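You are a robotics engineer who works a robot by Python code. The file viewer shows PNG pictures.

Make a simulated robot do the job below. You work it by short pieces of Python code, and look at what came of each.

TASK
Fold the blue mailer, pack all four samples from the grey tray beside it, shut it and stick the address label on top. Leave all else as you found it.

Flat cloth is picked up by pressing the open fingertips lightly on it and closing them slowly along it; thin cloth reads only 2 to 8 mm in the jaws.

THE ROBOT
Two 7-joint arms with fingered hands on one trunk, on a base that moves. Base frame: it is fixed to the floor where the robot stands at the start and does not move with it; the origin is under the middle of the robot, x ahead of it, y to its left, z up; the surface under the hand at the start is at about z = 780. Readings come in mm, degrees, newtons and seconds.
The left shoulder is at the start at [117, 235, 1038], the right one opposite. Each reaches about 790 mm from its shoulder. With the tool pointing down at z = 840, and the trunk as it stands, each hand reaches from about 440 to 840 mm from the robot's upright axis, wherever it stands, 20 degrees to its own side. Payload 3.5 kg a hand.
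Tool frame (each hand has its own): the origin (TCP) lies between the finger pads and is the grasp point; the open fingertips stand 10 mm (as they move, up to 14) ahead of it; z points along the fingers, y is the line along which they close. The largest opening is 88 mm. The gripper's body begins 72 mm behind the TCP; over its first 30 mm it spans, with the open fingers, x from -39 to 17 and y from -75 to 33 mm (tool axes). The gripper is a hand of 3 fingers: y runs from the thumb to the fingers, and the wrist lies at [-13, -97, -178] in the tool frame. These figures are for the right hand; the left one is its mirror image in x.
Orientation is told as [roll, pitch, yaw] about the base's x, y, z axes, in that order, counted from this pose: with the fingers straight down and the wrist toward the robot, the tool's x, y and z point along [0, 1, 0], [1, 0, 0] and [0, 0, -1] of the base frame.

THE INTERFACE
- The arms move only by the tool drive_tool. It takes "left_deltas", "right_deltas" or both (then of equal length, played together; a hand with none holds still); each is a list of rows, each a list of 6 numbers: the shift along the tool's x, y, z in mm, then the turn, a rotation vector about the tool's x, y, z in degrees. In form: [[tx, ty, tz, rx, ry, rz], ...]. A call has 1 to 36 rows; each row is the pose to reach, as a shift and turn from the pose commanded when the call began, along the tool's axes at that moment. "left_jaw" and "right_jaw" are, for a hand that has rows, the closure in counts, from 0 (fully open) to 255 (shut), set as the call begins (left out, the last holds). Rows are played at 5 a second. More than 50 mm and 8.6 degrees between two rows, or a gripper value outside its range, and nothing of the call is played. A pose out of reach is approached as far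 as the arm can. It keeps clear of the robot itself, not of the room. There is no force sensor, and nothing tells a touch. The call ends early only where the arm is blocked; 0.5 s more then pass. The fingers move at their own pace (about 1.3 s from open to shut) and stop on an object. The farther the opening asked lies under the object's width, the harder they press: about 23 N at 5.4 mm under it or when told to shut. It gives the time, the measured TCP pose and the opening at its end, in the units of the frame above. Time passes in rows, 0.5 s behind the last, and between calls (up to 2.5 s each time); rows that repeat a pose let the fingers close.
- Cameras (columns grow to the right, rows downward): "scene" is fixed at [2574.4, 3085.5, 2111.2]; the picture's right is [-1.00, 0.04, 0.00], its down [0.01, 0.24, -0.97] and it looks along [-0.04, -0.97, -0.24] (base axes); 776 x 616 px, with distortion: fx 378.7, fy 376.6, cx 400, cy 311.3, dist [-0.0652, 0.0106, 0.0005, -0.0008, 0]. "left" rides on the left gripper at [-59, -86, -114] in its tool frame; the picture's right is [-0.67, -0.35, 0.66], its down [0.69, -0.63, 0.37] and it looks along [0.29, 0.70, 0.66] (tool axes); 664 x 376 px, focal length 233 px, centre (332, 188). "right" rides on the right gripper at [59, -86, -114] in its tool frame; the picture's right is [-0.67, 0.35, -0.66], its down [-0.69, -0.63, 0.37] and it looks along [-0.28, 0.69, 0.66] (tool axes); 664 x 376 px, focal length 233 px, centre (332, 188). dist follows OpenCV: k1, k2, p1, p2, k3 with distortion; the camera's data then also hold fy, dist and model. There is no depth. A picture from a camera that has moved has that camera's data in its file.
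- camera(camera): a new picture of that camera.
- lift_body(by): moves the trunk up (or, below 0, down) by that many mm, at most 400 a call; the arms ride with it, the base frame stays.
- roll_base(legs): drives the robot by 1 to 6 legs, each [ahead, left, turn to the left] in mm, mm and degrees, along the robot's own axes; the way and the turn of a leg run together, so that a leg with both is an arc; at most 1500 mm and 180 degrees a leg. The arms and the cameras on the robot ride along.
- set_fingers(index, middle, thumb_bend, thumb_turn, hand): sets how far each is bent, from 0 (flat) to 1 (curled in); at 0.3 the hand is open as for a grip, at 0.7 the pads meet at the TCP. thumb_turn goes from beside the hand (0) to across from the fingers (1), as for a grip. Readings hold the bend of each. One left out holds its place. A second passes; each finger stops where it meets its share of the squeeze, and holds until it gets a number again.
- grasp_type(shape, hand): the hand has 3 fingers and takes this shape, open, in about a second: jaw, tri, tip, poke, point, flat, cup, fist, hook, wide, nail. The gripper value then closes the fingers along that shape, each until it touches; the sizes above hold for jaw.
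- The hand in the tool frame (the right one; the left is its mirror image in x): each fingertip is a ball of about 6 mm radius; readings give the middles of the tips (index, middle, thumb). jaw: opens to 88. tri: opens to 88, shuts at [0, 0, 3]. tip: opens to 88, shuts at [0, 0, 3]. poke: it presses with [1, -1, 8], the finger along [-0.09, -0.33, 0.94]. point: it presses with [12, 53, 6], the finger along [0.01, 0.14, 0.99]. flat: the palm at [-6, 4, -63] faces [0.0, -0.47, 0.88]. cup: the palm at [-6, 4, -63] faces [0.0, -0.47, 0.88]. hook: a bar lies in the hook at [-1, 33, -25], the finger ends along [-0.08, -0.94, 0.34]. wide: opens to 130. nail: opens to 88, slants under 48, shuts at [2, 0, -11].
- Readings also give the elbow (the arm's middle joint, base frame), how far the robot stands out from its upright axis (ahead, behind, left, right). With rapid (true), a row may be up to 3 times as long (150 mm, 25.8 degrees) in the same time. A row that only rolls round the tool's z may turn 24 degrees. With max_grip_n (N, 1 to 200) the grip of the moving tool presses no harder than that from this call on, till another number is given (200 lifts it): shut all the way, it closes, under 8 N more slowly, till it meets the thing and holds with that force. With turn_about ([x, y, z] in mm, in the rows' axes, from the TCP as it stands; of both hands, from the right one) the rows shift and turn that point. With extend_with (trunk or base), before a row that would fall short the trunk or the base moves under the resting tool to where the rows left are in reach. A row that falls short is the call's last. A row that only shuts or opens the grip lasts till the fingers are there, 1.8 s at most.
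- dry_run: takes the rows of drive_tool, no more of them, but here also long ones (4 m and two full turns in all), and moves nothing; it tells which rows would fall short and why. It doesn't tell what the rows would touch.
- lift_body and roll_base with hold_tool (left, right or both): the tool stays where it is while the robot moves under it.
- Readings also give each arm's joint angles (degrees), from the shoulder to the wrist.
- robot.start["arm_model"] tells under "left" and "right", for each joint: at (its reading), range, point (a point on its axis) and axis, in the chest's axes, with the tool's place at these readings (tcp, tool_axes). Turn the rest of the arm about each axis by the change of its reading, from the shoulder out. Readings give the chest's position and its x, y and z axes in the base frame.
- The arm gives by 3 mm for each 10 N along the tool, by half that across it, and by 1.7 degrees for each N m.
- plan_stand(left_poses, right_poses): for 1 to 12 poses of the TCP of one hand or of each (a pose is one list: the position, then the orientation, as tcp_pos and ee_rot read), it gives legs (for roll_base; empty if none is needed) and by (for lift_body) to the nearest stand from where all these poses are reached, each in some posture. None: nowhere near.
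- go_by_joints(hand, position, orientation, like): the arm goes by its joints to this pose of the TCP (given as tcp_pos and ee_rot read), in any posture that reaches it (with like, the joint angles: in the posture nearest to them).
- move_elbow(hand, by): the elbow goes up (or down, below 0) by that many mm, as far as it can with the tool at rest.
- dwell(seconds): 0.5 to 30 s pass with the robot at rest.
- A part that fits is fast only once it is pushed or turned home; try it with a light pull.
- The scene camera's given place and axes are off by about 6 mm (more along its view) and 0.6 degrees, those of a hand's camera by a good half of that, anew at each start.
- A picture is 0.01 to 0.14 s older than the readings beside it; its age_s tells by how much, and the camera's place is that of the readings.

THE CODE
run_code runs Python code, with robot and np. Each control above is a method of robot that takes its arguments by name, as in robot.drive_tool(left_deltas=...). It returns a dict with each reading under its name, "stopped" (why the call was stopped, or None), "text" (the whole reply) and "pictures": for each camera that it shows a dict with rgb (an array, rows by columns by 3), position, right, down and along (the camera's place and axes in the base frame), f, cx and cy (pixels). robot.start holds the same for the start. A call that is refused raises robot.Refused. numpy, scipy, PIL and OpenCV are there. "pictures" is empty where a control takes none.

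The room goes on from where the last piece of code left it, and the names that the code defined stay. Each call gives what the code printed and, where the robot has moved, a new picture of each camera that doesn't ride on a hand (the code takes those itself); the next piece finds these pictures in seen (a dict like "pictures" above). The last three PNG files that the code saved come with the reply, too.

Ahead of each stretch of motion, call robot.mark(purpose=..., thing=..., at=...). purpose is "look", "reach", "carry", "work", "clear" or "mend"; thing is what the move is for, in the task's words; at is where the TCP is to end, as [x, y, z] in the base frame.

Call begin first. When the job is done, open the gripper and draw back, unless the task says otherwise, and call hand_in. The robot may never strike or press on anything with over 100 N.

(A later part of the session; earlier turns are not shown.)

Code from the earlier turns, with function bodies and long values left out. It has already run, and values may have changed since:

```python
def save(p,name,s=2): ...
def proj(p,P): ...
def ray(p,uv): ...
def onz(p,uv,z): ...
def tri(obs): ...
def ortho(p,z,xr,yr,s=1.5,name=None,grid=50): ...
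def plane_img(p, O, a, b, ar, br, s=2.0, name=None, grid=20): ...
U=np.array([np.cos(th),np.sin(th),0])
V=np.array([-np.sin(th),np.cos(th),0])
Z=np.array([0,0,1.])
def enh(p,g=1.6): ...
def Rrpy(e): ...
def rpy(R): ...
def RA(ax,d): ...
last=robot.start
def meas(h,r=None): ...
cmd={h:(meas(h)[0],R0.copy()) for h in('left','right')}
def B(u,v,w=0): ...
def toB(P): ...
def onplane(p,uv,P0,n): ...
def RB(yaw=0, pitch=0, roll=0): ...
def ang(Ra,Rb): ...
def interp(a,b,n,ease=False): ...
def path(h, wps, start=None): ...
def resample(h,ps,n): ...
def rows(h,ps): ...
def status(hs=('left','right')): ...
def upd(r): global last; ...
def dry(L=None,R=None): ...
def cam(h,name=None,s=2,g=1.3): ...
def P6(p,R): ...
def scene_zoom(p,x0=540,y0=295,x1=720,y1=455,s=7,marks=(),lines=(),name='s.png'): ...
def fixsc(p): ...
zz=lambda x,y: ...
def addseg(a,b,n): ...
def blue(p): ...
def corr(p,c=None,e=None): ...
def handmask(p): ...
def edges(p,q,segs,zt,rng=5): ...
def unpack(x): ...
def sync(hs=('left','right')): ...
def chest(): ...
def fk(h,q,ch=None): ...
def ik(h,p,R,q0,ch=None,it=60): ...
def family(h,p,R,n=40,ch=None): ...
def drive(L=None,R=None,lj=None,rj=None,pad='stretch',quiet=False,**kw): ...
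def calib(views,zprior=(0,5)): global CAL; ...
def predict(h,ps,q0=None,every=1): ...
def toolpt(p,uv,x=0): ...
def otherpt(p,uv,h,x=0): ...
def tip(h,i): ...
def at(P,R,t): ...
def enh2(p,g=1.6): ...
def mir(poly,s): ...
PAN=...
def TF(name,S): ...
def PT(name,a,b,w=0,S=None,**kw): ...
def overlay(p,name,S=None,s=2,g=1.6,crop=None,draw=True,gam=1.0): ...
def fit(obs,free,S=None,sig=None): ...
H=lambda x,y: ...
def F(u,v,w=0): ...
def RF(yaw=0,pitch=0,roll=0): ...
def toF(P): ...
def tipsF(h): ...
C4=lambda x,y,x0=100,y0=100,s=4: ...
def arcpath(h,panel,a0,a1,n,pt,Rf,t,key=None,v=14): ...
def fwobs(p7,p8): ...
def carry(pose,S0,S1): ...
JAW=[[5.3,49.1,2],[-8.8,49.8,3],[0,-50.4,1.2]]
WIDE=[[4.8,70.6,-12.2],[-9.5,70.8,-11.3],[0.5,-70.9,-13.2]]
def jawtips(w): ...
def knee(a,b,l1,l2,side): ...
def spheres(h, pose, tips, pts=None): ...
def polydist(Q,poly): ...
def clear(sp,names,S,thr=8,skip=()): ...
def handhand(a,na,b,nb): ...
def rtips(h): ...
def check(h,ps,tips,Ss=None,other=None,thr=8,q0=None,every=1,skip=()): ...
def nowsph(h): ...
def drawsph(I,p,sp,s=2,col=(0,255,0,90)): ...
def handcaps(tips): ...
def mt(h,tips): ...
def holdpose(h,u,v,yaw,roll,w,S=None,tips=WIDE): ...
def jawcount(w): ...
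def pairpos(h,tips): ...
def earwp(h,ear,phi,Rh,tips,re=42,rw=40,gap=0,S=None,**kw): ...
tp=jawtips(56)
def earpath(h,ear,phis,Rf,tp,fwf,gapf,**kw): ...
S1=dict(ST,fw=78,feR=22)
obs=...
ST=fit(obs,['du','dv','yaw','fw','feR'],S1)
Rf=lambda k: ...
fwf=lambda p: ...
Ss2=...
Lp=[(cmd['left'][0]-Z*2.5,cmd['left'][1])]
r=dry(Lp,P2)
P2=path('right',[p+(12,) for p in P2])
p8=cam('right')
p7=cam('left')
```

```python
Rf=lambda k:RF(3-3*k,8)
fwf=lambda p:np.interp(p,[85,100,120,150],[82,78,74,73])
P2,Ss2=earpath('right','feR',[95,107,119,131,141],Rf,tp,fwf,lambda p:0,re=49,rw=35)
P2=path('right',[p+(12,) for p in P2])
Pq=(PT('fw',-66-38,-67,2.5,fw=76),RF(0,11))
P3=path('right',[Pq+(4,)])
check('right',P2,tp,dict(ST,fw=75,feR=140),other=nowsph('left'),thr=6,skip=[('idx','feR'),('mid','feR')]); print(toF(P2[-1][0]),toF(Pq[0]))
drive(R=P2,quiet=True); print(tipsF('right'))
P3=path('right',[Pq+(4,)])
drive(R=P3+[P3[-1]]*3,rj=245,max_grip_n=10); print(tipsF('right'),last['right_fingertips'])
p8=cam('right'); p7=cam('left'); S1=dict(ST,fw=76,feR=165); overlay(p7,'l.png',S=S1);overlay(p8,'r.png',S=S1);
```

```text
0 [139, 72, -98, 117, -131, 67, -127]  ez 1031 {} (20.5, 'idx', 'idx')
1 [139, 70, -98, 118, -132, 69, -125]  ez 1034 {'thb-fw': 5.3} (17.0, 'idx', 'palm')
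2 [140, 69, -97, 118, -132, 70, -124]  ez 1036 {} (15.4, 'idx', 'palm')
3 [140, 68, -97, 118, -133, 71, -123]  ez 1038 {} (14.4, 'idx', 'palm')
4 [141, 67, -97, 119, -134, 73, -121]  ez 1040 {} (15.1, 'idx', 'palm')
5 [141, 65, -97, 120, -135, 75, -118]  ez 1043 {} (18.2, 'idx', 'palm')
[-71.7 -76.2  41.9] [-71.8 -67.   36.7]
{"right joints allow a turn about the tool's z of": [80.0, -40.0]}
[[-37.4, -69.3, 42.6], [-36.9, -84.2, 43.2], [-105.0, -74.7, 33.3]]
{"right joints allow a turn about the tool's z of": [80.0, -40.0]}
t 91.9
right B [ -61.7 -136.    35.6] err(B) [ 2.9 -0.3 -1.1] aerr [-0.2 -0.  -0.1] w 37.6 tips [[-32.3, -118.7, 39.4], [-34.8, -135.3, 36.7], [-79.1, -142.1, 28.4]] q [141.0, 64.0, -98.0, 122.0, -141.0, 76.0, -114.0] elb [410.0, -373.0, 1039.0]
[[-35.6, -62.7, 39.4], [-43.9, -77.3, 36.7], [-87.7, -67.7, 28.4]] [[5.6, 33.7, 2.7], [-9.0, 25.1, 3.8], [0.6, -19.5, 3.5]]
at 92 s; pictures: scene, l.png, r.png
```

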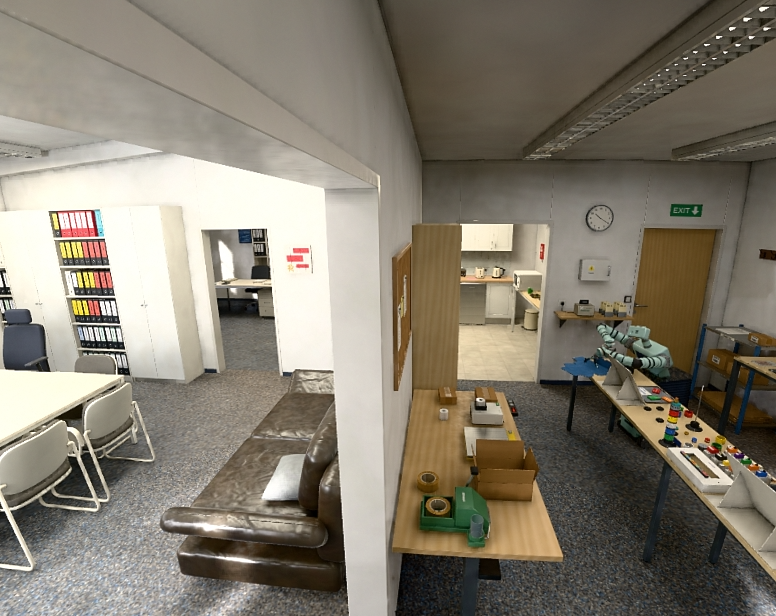

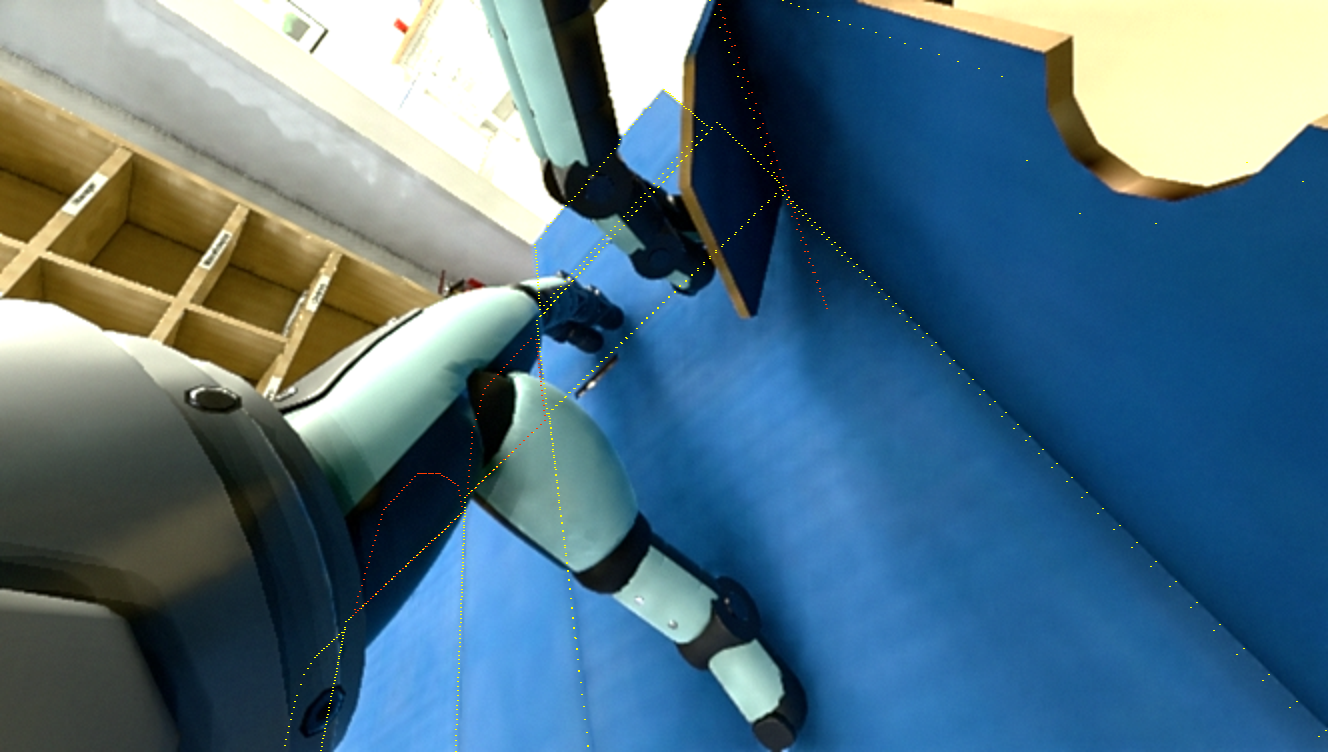

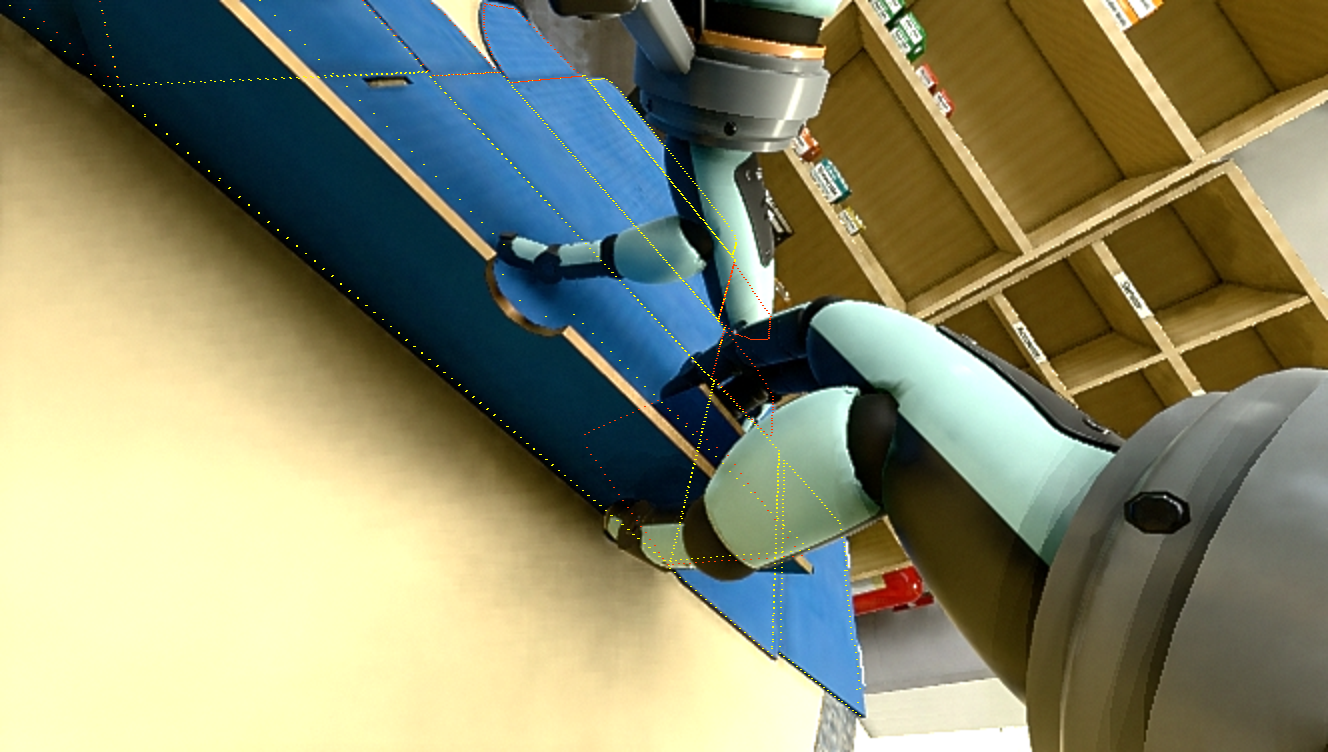

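```python
drive(R=[cmd['right']],rj=255,max_grip_n=22); print(tipsF('right'),last['right_fingertips'])
p8=cam('right'); p7=cam('left'); S1=dict(ST,fw=74,feR=155); overlay(p7,'l.png',S=S1);overlay(p8,'r.png',S=S1);
```

```text
{"right joints allow a turn about the tool's z of": [80.0, -40.0]}
t 93.3
right B [ -63.9 -136.3   35.3] err(B) [ 0.6 -0.6 -1.4] aerr [-0.2  0.1 -0.1] w 23.8 tips [[-45.7, -124.4, 36.1], [-44.1, -137.8, 36.8], [-66.8, -135.8, 35.0]] q [141.0, 64.0, -98.0, 122.0, -141.0, 76.0, -114.0] elb [410.0, -373.0, 1039.0]
[[-50.1, -63.2, 36.1], [-53.4, -76.3, 36.8], [-73.9, -66.3, 35.0]] [[4.6, 21.1, 3.2], [-8.5, 18.0, 2.0], [1.5, -2.5, -0.2]]
at 94 s; pictures: scene, l.png, r.png
```

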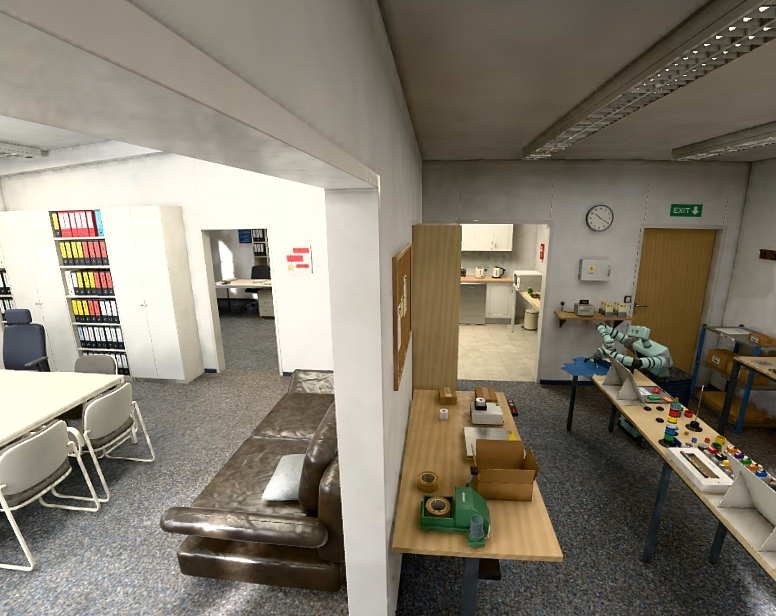

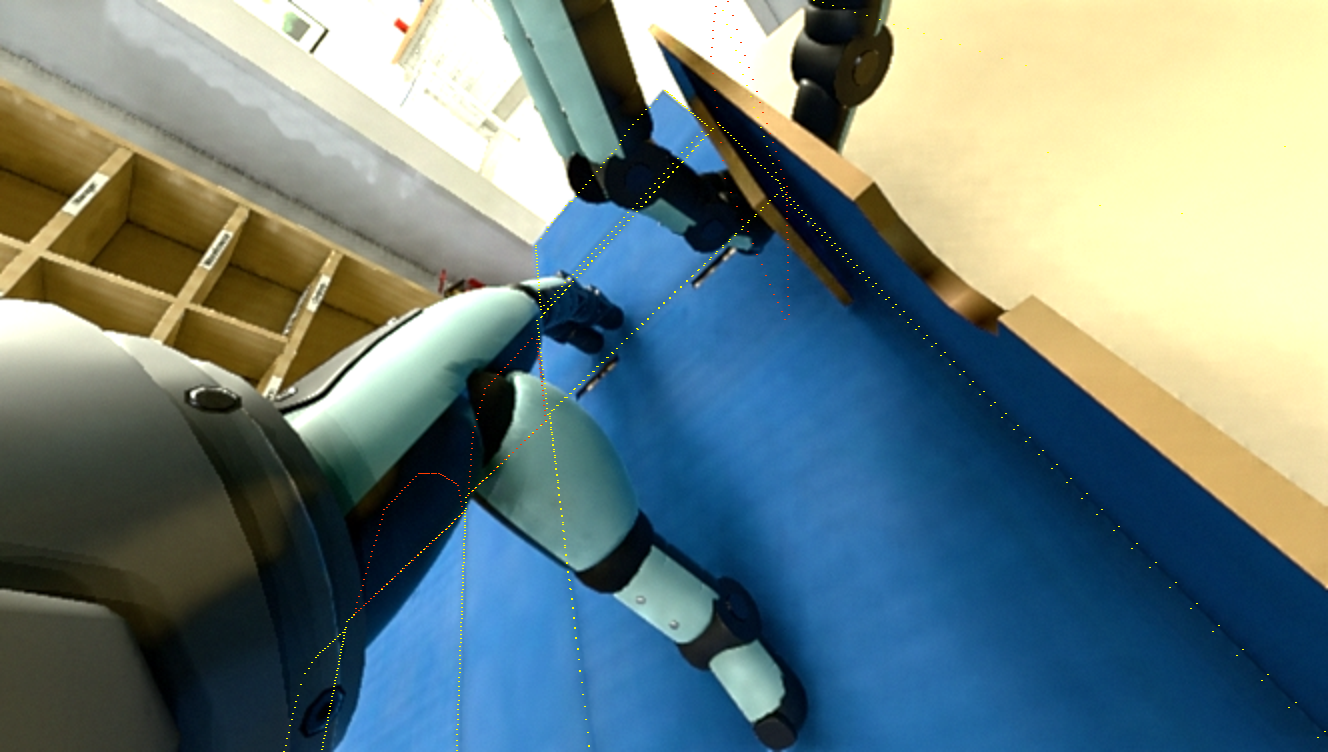

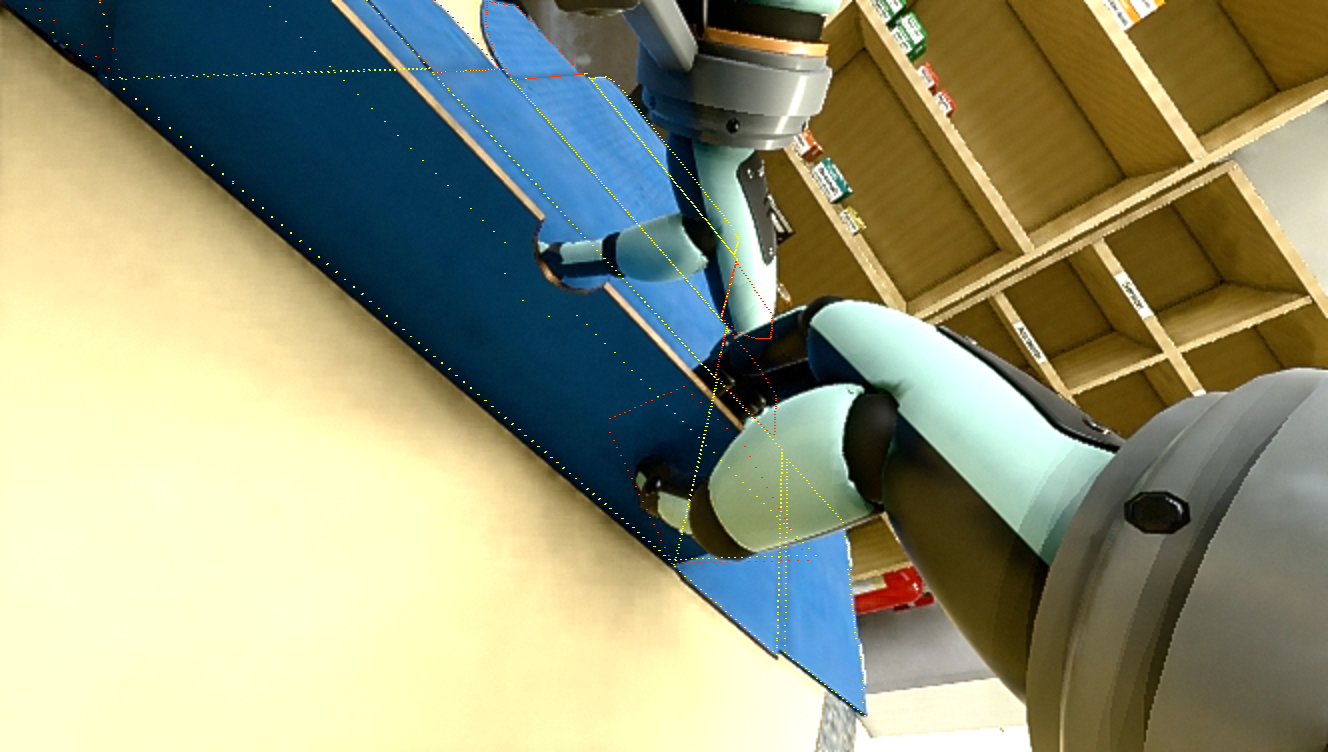

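```python
pl_,Rl_=cmd['left']; tth=mt('left',WIDE)[2]
piv=meas('left')[0]+meas('left')[1]@tip('left',2)
Rn=Rl_@RA([1,0,0],-0)  # placeholder
Rn=RA(Rl_[:,0],-4)@Rl_ if (RA(Rl_[:,0],-4)@Rl_@np.array([0,70,0]))[2]>(Rl_@np.array([0,70,0]))[2] else RA(Rl_[:,0],4)@Rl_
thc=pl_+Rl_@tth+Z*4
Lp=[(at(thc,Rn,tth),Rn)]
def rotabout(pose,c,a): M=RA(Z,a); return (c+M@(pose[0]-c),M@pose[1])
Rp=[cmd['right']]*2+[rotabout(cmd['right'],piv,a) for a in np.linspace(0,-20,8)[1:]]
check('right',Rp,jawtips(20),thr=-99,every=3,other=spheres('left',Lp[0],WIDE))
r=dry(Lp,Rp)
if 'short' not in r['text']:
    robot.mark(purpose='carry',thing='blue mailer',at=Rp[-1][0].tolist())
    drive(L=Lp,R=Rp,pad='hold')
    R_,t_=TF('floor',ST); t2=toB(piv+RA(Z,-20)@(t_-piv)); S1=dict(ST,du=t2[0],dv=t2[1],yaw=ST['yaw']-20,fw=88,feR=168)
    p8=cam('right'); p7=cam('left'); overlay(p7,'l.png',S=S1);overlay(p8,'r.png',S=S1); print(S1)
```

```text
0 [141, 64, -98, 122, -141, 76, -114]  ez 1040 {} (28.1, 'mid', 'palm')
3 [143, 61, -98, 123, -143, 83, -108]  ez 1048 {} (36.8, 'idx', 'palm')
6 [146, 55, -99, 123, -144, 93, -102]  ez 1061 {} (47.0, 'idx', 'thb')
8 [147, 51, -100, 122, -144, 99, -98]  ez 1068 {} (41.2, 'palm', 'cam')
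every row is in reach
left fingertips at the last pose, as now bent (base frame): [[699.0, -90.0, 792.0], [713.0, -86.0, 791.0], [657.0, 44.0, 782.0]]
right fingertips at the last pose, as now bent (base frame): [[588.0, -31.0, 819.0], [584.0, -45.0, 820.0], [569.0, -33.0, 818.0]]
{"left joints allow a turn about the tool's z of": [50.0, -70.0], "right joints allow a turn about the tool's z of": [80.0, -70.0]}
t 95.8
left B [  8.3 -87.9  -4. ] err(B) [-0.8  2.3  3.2] aerr [ 0.9  0.2 -0.1] w 129.8 tips [[35.7, -151.5, 12.6], [48.5, -144.8, 11.4], [-25.6, -24.1, 5.6]] q [114.0, 45.0, -68.0, 76.0, 119.0, -67.0, 2.0] elb [472.0, 303.0, 924.0]
right B [ -95.9 -115.8   36. ] err(B) [ 3.1 -0.4 -0.7] aerr [-0.1 -0.4  0.3] w 11.9 tips [[-82.1, -110.9, 36.2], [-81.0, -125.4, 35.9], [-98.0, -117.2, 33.8]] q [148.0, 51.0, -100.0, 122.0, -144.0, 100.0, -98.0] elb [426.0, -302.0, 1070.0]
{'floor': 0.0, 'fw': 88, 'bw': 0.0, 'lid': 0.0, 'tuck': 0.0, 'feL': 0.0, 'beL': 0.0, 'owL': 0.0, 'tsL': 0.0, 'iwL': 0.0, 'dfL': 0.0, 'feR': 168, 'beR': 0.0, 'owR': 0.0, 'tsR': 0.0, 'iwR': 0.0, 'dfR': 0.0, 'du': np.float64(-28.415035239746462), 'dv': np.float64(-47.102359070023255), 'yaw': np.float64(1.0163844079650382), 'dw': 0, 'rx': 0, 'ry': 0}
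at 96 s; pictures: scene, l.png, r.png
```

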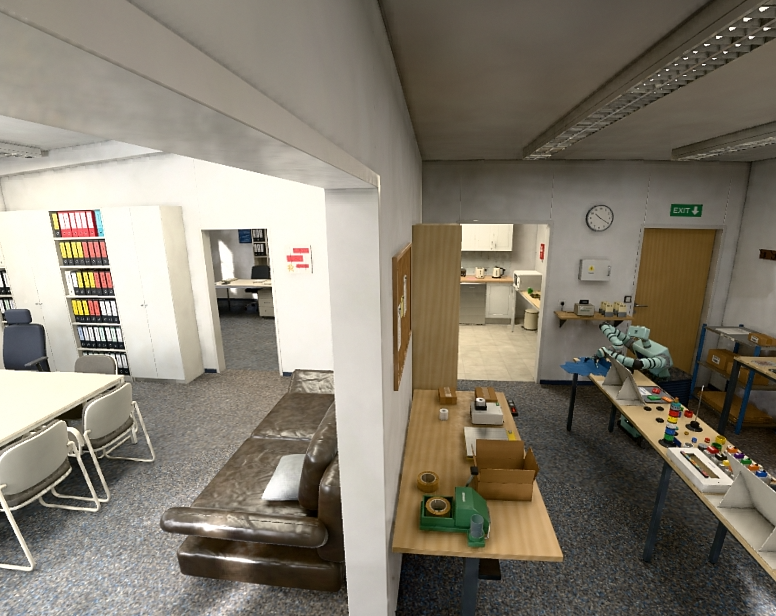

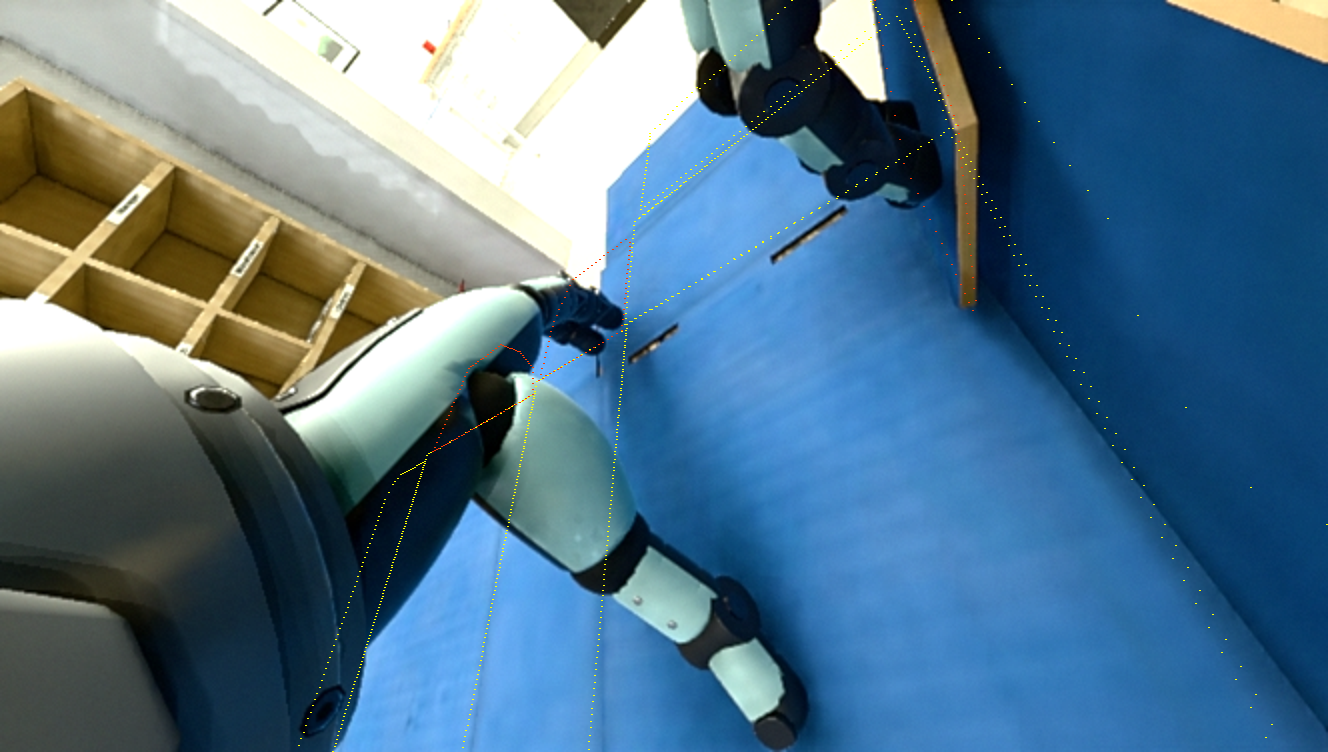

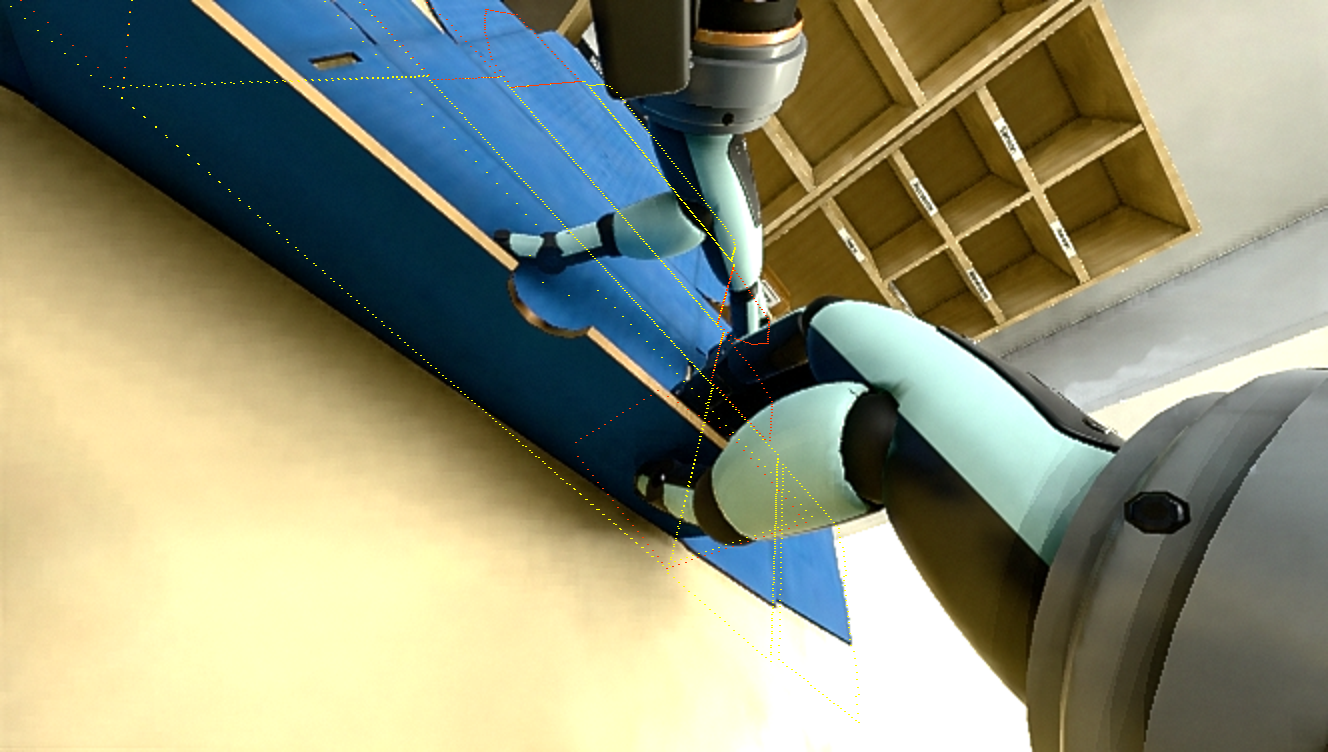

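```python
obs=[(p7,H(608,190),'iwR',(60,-253)),(p7,H(846,208),'floor',(-49,-107)),(p7,H(772,262),'floor',(-21,-107)),(p7,H(678,325),'floor',(21,-107)),(p7,H(631,361),'floor',(49,-107)),(p7,H(1167,2),'fw',(-134,11),(-134,109)),(p7,H(1326,62),'fw',(-134,11),(-134,109)),(p7,H(1326,732),'floor',(-65,-100),(-65,100)),
(p7,H(975,120),'feR',(-118,-171)),
(p8,H(521,262),'fw',(-134,11)),(p8,H(596,326),'fw',(-134,-11)),(p8,H(209,0),'fw',(-134,11),(-134,109)),(p8,H(25,98),'fw',(-66,-100,-2),(-66,100,-2)),(p8,H(672,536),'fw',(-66,-109,-2)),(p8,H(851,642),'iwR',(-60,-253)),(p8,H(309,60),'floor',(21,110))]
ST=fit(obs,['du','dv','yaw','fw','feR'],S1); print(tipsF('left'),tipsF('right'))
```

```text
{'du': np.float64(-30.0), 'dv': np.float64(-39.3), 'yaw': np.float64(9.6), 'fw': np.float64(76.3), 'feR': np.float64(173.0)} res [-0.1 -0.7 -0.4 -0.7 -1.3 -0.9 -0.  -0.1 -1.5 -0.5 -1.9 -2.6 -1.8 -2.1
 -4.7 -3.5  1.1 -4.2  0.5  0.8  1.2 -0.6  1.8 -0.9  2.  -3.3  0.1]
[[46.1, -121.5, 12.6], [59.9, -117.0, 11.4], [6.9, 14.2, 5.6]] [[-63.2, -61.9, 36.2], [-64.6, -76.5, 35.9], [-80.0, -65.5, 33.8]]
at 96 s; pictures: none, as the robot has not moved
```

```python
p,R=cmd['right']
Rp=[cmd['right']]+resample('right',path('right',[(p-V*30-U*10,RA(Z,-6)@R,8)]),5)
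S1=dict(ST,du=-35,dv=-74,yaw=6)
Lu=holdpose('left',-8,-12,-76,8,12,S1)
Lp=[(cmd['left'][0]+Z*10,cmd['left'][1])]; Lp+=interp(Lp[0],Lu,5)
check('left',Lp,WIDE,S1,thr=8,every=5,other=spheres('right',Rp[-1],jawtips(12)))
r=dry(Lp,Rp)
if 'short' not in r['text']:
    robot.mark(purpose='carry',thing='blue mailer',at=Rp[-1][0].tolist())
    drive(L=Lp,R=Rp,pad='hold')
    p,R=cmd['right']; Ub,Vb=TF('floor',S1)[0].T[:2]
    Rp=path('right',[(p+Z*3+Ub*6,None,4),(p+Z*25+Ub*12-Vb*8,None,8),(p+Z*60+Ub*12-Vb*40,RF(0,5),20)])
    robot.mark(purpose='clear',thing='blue mailer',at=Rp[-1][0].tolist())
    drive(R=Rp,rj=jawcount(50))
    S1.update(fw=77,feR=86)
    p8=cam('right'); p7=cam('left'); overlay(p7,'l.png',S=S1);overlay(p8,'r.png',S=S1)
```

```text
0 [114, 45, -67, 76, 120, -66, 1]  ez 918 {'thb-floor': 3.5, 'thb-TABLE': 5.5} (72.6, 'cam', 'palm')
5 [116, 51, -70, 92, 114, -67, 5]  ez 934 {} (20.6, 'palm', 'idx')
every row is in reach
left fingertips at the last pose, as now bent (base frame): [[639.0, -83.0, 799.0], [652.0, -80.0, 800.0], [613.0, 56.0, 801.0]]
right fingertips at the last pose, as now bent (base frame): [[571.0, -61.0, 818.0], [568.0, -75.0, 818.0], [555.0, -63.0, 816.0]]
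{"left joints allow a turn about the tool's z of": [80.0, -70.0], "right joints allow a turn about the tool's z of": [50.0, -70.0]}
t 97.6
left B [-40.2 -86.6   6.8] err(B) [1.5 0.1 1.1] aerr [0.2 0.1 0.2] w 129.9 tips [[-22.5, -154.6, 18.4], [-8.9, -149.5, 19.2], [-65.2, -22.0, 18.0]] q [116.0, 51.0, -69.0, 93.0, 114.0, -68.0, 6.0] elb [460.0, 334.0, 934.0]
right B [-107.6 -144.4   36.3] err(B) [ 1.5  1.  -0.4] aerr [-0.2 -0.3  0.2] w 12.0 tips [[-93.3, -141.0, 36.5], [-93.7, -155.6, 36.2], [-109.3, -144.5, 34.6]] q [150.0, 54.0, -101.0, 127.0, -144.0, 105.0, -95.0] elb [418.0, -313.0, 1080.0]
{"right joints allow a turn about the tool's z of": [330.0, -40.0]}
t 100.5
right B [ -91.5 -183.2   95.7] err(B) [ 1.4  0.7 -1. ] aerr [-0.1 -0.1  0. ] w 49.8 tips [[-61.8, -173.7, 94.9], [-59.1, -187.6, 95.7], [-122.0, -188.5, 91.0]] q [152.0, 71.0, -95.0, 124.0, -128.0, 91.0, -121.0] elb [375.0, -391.0, 1074.0]
at 100 s; pictures: scene, l.png, r.png
```

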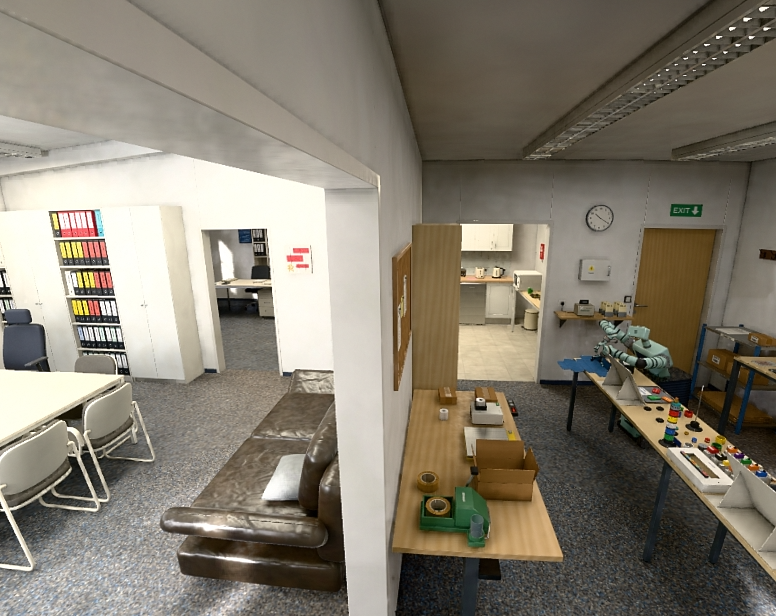

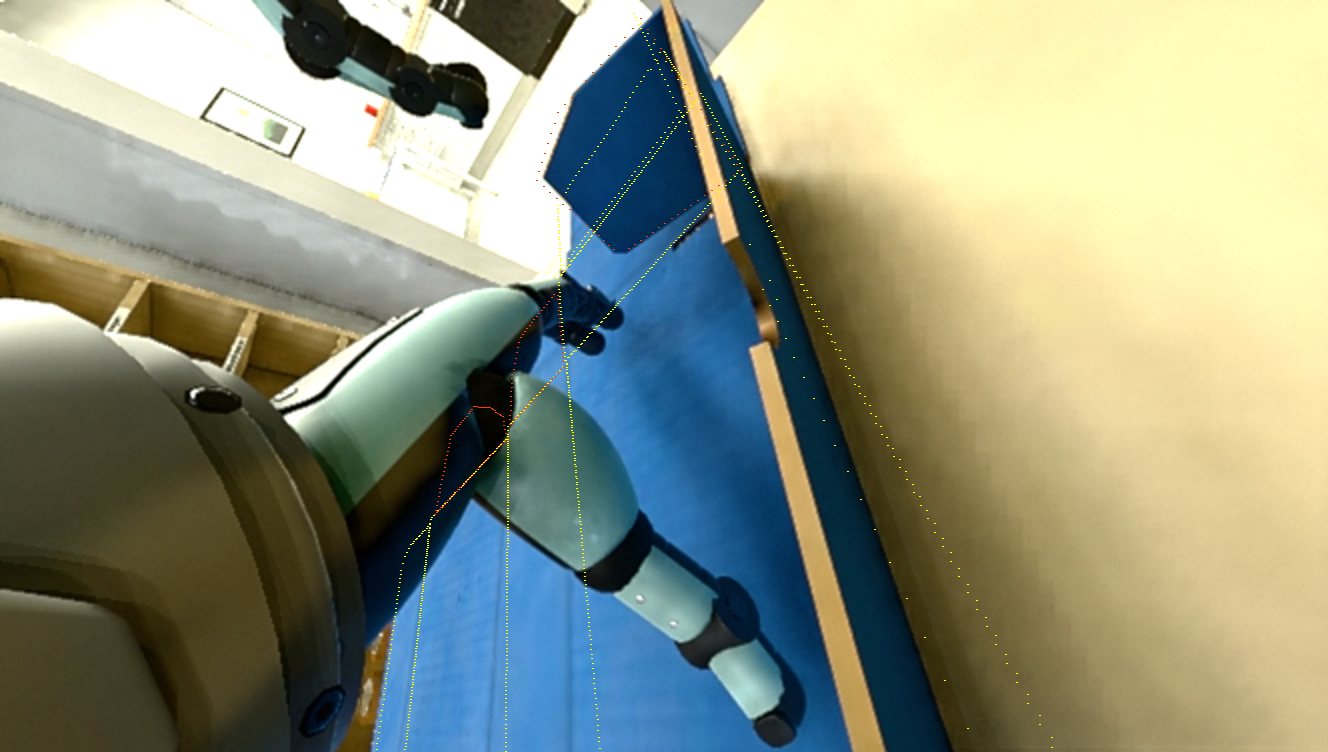

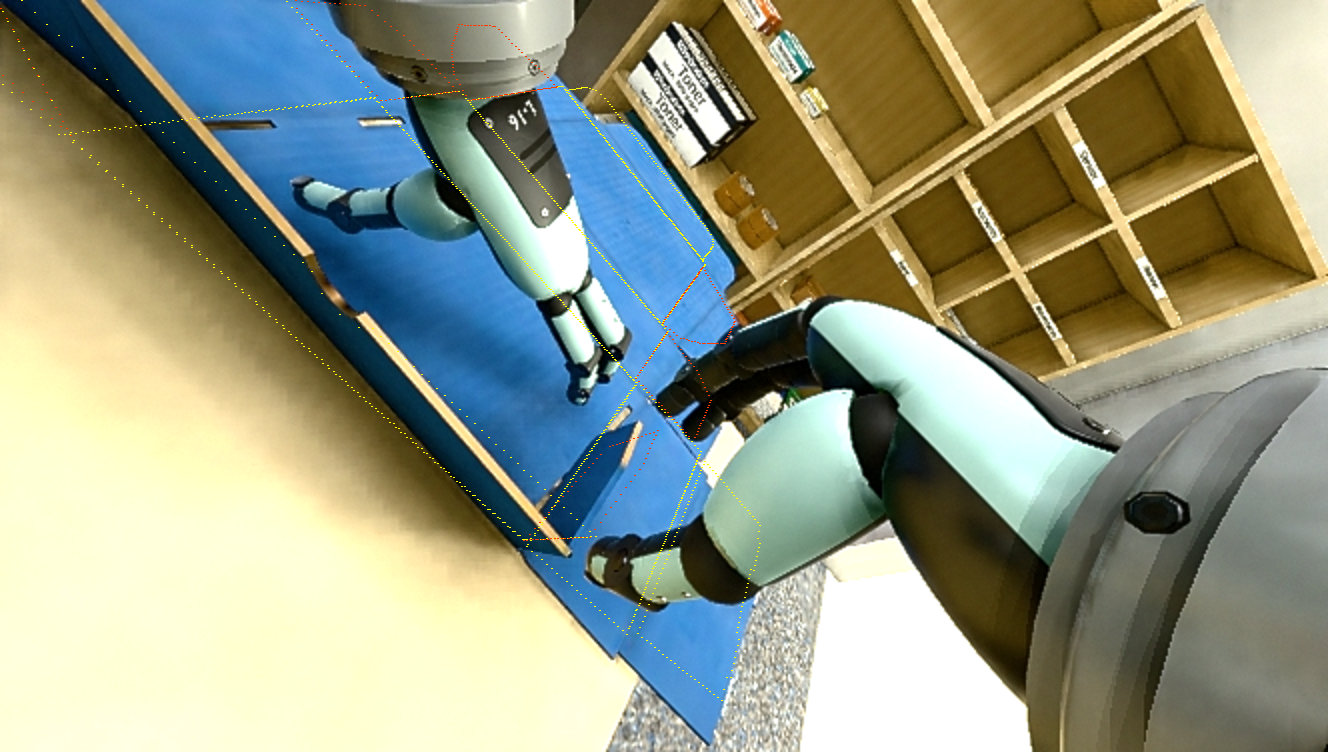

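```python
obs=[(p7,H(749,349),'fw',(-134,11)),(p7,H(724,243),'fw',(-134,-11)),(p7,H(857,750),'fw',(-134,11),(-134,109)),(p7,H(954,750),'fw',(-66,-100,-2),(-66,100,-2)),(p7,H(672,249),'floor',(-21,-107)),
(p7,H(545,178),'feR',(-118,-171)),(p7,H(573,103),'feR',(-130,-148)),
(p8,H(315,254),'fw',(-134,11)),(p8,H(366,311),'fw',(-134,-11)),(p8,H(571,552),'fw',(-134,-109)),(p8,H(130,122),'fw',(-66,-100,-2),(-66,100,-2)),(p8,H(521,549),'fw',(-66,-109,-2)),(p8,H(711,743),'iwR',(-60,-253)),(p8,H(270,121),'floor',(-21,110)),(p8,H(357,118),'floor',(21,110)),(p8,H(638,421),'feR',(-118,-171))]
ST=fit(obs,['du','dv','yaw','fw','feR'],S1); print(tipsF('left'),tipsF('right'))
overlay(p7,'l.png');overlay(p8,'r.png');
```

```text
{'du': np.float64(-24.8), 'dv': np.float64(-78.3), 'yaw': np.float64(-1.0), 'fw': np.float64(72.0), 'feR': np.float64(101.4)} res [ 0.1 -2.3 -0.9 -2.2 -1.8 -0.5  0.7 -0.9 -3.3 -1.1 -3.2 -1.6 -0.4 -0.2
 -0.3  0.9 -1.2 -2.1 -1.4 -4.7 -2.4 -2.2 -0.8 -0.1 -0.4 -1.   0.1 -1.5
 -2. ]
[[3.0, -76.6, 19.6], [16.6, -71.3, 20.4], [-41.7, 55.3, 19.0]] [[-35.2, -96.1, 94.9], [-32.3, -109.8, 95.7], [-95.2, -111.9, 91.0]]
at 100 s; pictures: l.png, r.png
```

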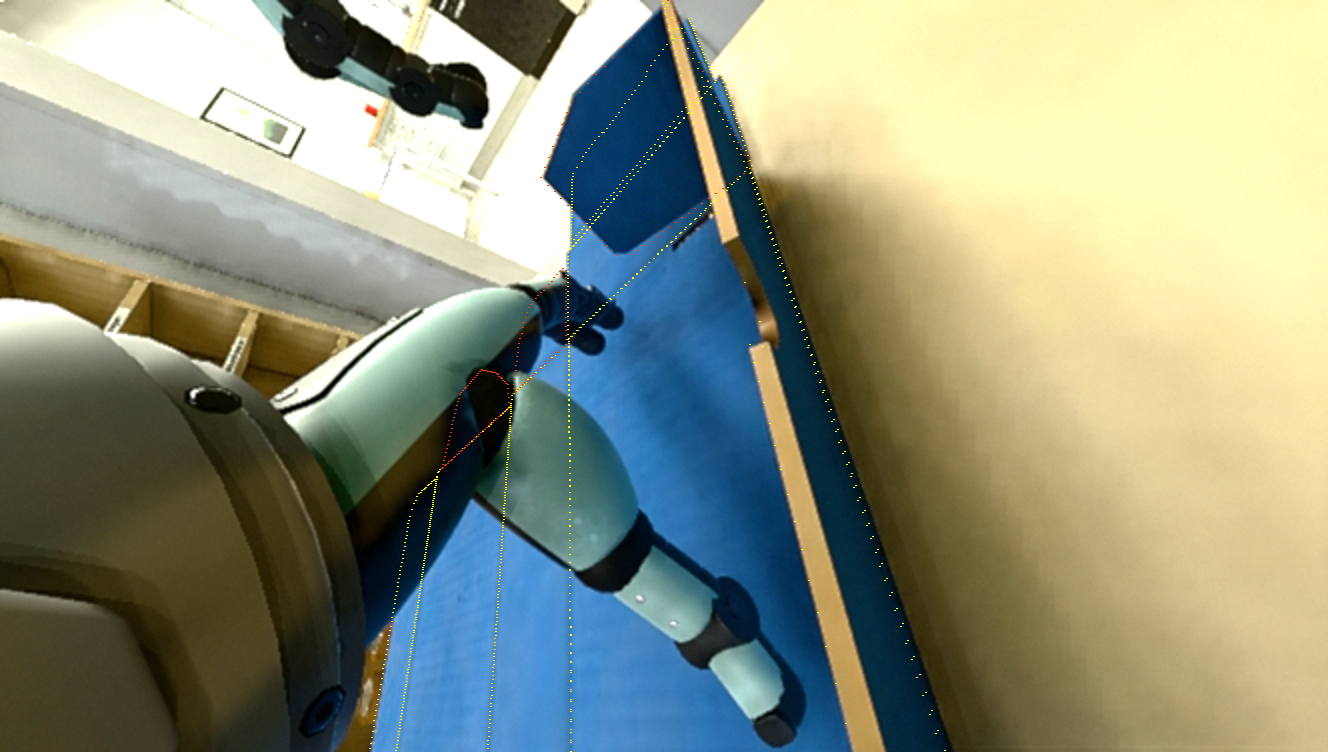

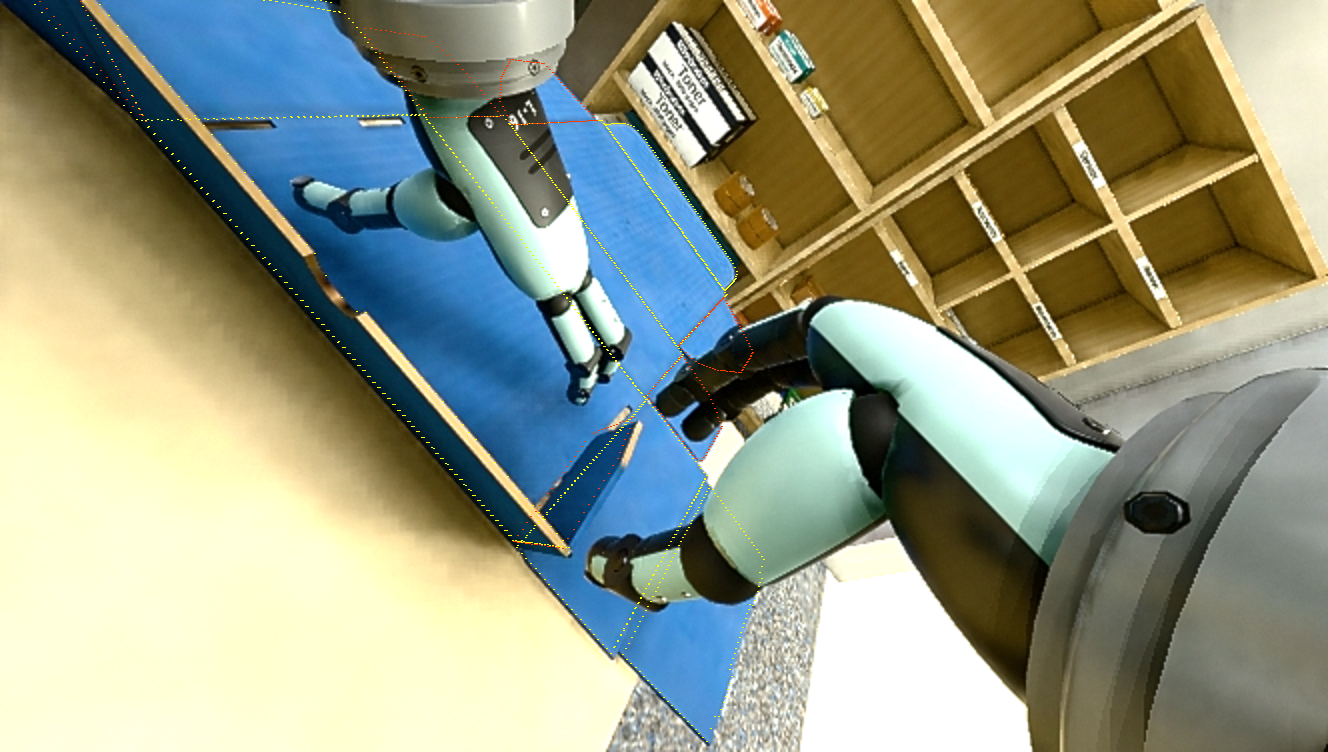

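```python
tpB=[[5.3,40,3],[-8.8,40.5,3.5],[42,-5,-40]]   # fingers at about 0.38, thumb aside (guess)
def lidwp(bw,Rh,pt,gap=0,lid=0,df=0,S=None):
    S=dict(S or ST,bw=bw,lid=lid,dfR=df)
    return (at(PT('dfR',pt[0],pt[1],-2-7-gap,S=S),Rh,np.array(tpB[0])),Rh),S
for yaw,pitch,roll in((0,0,55),(0,-15,55),(15,-15,60),(0,0,70)):
    w,S=lidwp(0,RF(yaw,pitch,roll),(205,-140),gap=6)
    print(yaw,pitch,roll,w[0].round()); 
    for q0 in ([140,60,-90,100,-128,90,-120],[140,60,-90,100,52,-90,60]): check('right',[w],tpB,S,q0=q0,thr=10)
```

```text
0 0 55 [ 789. -177.  764.]
0 [96, 68, -66, 76, -81, 28, -140]  ez 880 {'idx-dfR': -7.2, 'mid-dfR': 7.2} 
0 [97, 68, -69, 76, 115, -26, 53]  ez 885 {'idx-dfR': -7.2, 'mid-dfR': 7.2} 
0 -15 55 [ 789. -177.  775.]
0 [100, 64, -65, 66, -79, 48, -144]  ez 888 {'idx-dfR': -6.2, 'mid-dfR': 8.3} 
0 [99, 64, -63, 66, 125, -49, 62]  ez 886 {'idx-dfR': -6.2, 'mid-dfR': 8.3} 
15 -15 60 [ 790. -187.  774.]
0 [89, 52, -30, 50, -98, 76, -170] IKERR 29 ez 856 {'idx-dfR': -6.9, 'mid-dfR': 8.4} 
0 [101, 55, -61, 43, 152, -69, 37]  ez 876 {'idx-dfR': -6.9, 'mid-dfR': 8.4} 
0 0 70 [ 789. -176.  763.]
0 [81, 63, -48, 73, -64, 25, -157]  ez 823 {'idx-dfR': -2.3, 'thb-TABLE': 0.3} 
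0 [81, 62, -47, 73, 127, -26, 36]  ez 821 {'idx-dfR': -2.3, 'thb-TABLE': 0.3}
at 100 s; pictures: none, as the robot has not moved
```

```python
status()
print(ST)
print(PAN)
print(JAW,WIDE)
```

```text
left B [-40.7 -87.    7.9] err(B) [ 1.  -0.2  2.2] aerr [ 0.1  0.2 -0. ] w 129.9 tips [[-23.1, -155.0, 19.6], [-9.5, -149.9, 20.4], [-65.4, -22.3, 19.0]] q [116.0, 51.0, -69.0, 93.0, 114.0, -68.0, 6.0] elb [460.0, 334.0, 934.0]
right B [ -91.5 -183.2   95.7] err(B) [ 1.4  0.7 -1. ] aerr [-0.1 -0.1  0. ] w 49.8 tips [[-61.8, -173.7, 94.9], [-59.1, -187.6, 95.7], [-122.0, -188.5, 91.0]] q [152.0, 71.0, -95.0, 124.0, -128.0, 91.0, -121.0] elb [375.0, -391.0, 1074.0]
{'floor': 0.0, 'fw': np.float64(71.95022331351069), 'bw': 0.0, 'lid': 0.0, 'tuck': 0.0, 'feL': 0.0, 'beL': 0.0, 'owL': 0.0, 'tsL': 0.0, 'iwL': 0.0, 'dfL': 0.0, 'feR': np.float64(101.36796653618251), 'beR': 0.0, 'owR': 0.0, 'tsR': 0.0, 'iwR': 0.0, 'dfR': 0.0, 'du': np.float64(-24.78162876189461), 'dv': np.float64(-78.34152740195718), 'yaw': np.float64(-1.0465577820152474), 'dw': 0, 'rx': 0, 'ry': 0}
{'floor': (None, None, None, [(-66, -111), (-66, 111), (66, 111), (66, -111)]), 'fw': ('floor', (-66, 0), (0, 1), [(-66, 109), (-134, 109), (-134, 11), (-126, 7), (-123, 0), (-126, -7), (-134, -11), (-134, -109), (-66, -109)]), 'bw': ('floor', (66, 0), (0, -1), [(66, 109), (135, 109), (135, -109), (66, -109)]), 'lid': ('bw', (135, 0), (0, -1), [(135, 101.5), (264, 101.5), (264, -101.5), (135, -101.5)]), 'tuck': ('lid', (264, 0), (0, -1), [(264, 97), (305, 97), (317, 92), (322, 82), (322, -82), (317, -92), (305, -97), (264, -97)]), 'feL': ('fw', (0, 109), (1, 0), [(-69, 109), (-69, 166), (-73, 171), (-117, 171), (-129, 147), (-132, 109)]), 'beL': ('bw', (0, 109), (1, 0), [(69, 109), (69, 166), (73, 171), (118, 171), (130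, 147), (133, 109)]), 'owL': ('floor', (0, 111.5), (1, 0), [(-67, 111.5), (-67, 180), (67, 180), (67, 111.5)]), 'tsL': ('owL', (0, 180), (1, 0), [(-63, 180), (-63, 186), (63, 186), (63, 180)]), 'iwL': ('tsL', (0, 186), (1, 0), [(-63, 186), (-60, 253), (-48, 253), (-46, 256), (-24, 256), (-22, 253), (22, 253), (24, 256), (46, 256), (48, 253), (60, 253), (63, 186)]), 'dfL': ('lid', (0, 101.5), (1, 0), [(137, 101.5), (143, 121), (163, 141), (192, 160), (236, 160), (255, 101.5)]), 'feR': ('fw', (0, -109), (-1, 0), [(-69, -109), (-69, -166), (-73, -171), (-117, -171), (-129, -147), (-132, -109)]), 'beR': ('bw', (0, -109), (-1, 0), [(69, -109), (69, -166), (73, -171), (118, -171), (130, -147), (133, -109)]), 'owR': ('floor', (0, -111.5), (-1, 0), [(-67, -111.5), (-67, -180), (67, -180), (67, -111.5)]), 'tsR': ('owR', (0, -180), (-1, 0), [(-63, -180), (-63, -186), (63, -186), (63, -180)]), 'iwR': ('tsR', (0, -186), (-1, 0), [(-63, -186), (-60, -253), (-48, -253), (-46, -256), (-24, -256), (-22, -253), (22, -253), (24, -256), (46, -256), (48, -253), (60, -253), (63, -186)]), 'dfR': ('lid', (0, -101.5), (-1, 0), [(137, -101.5), (143, -121), (163, -141), (192, -160), (236, -160), (255, -101.5)])}
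[[5.3, 49.1, 2], [-8.8, 49.8, 3], [0, -50.4, 1.2]] [[4.8, 70.6, -12.2], [-9.5, 70.8, -11.3], [0.5, -70.9, -13.2]]
at 100 s; pictures: none, as the robot has not moved
```

```python
pl=cam('left','l.png'); pr=cam('right','r.png')
ps=robot.camera(camera='scene')
```

```text
at 100 s; pictures: l.png, r.png
```

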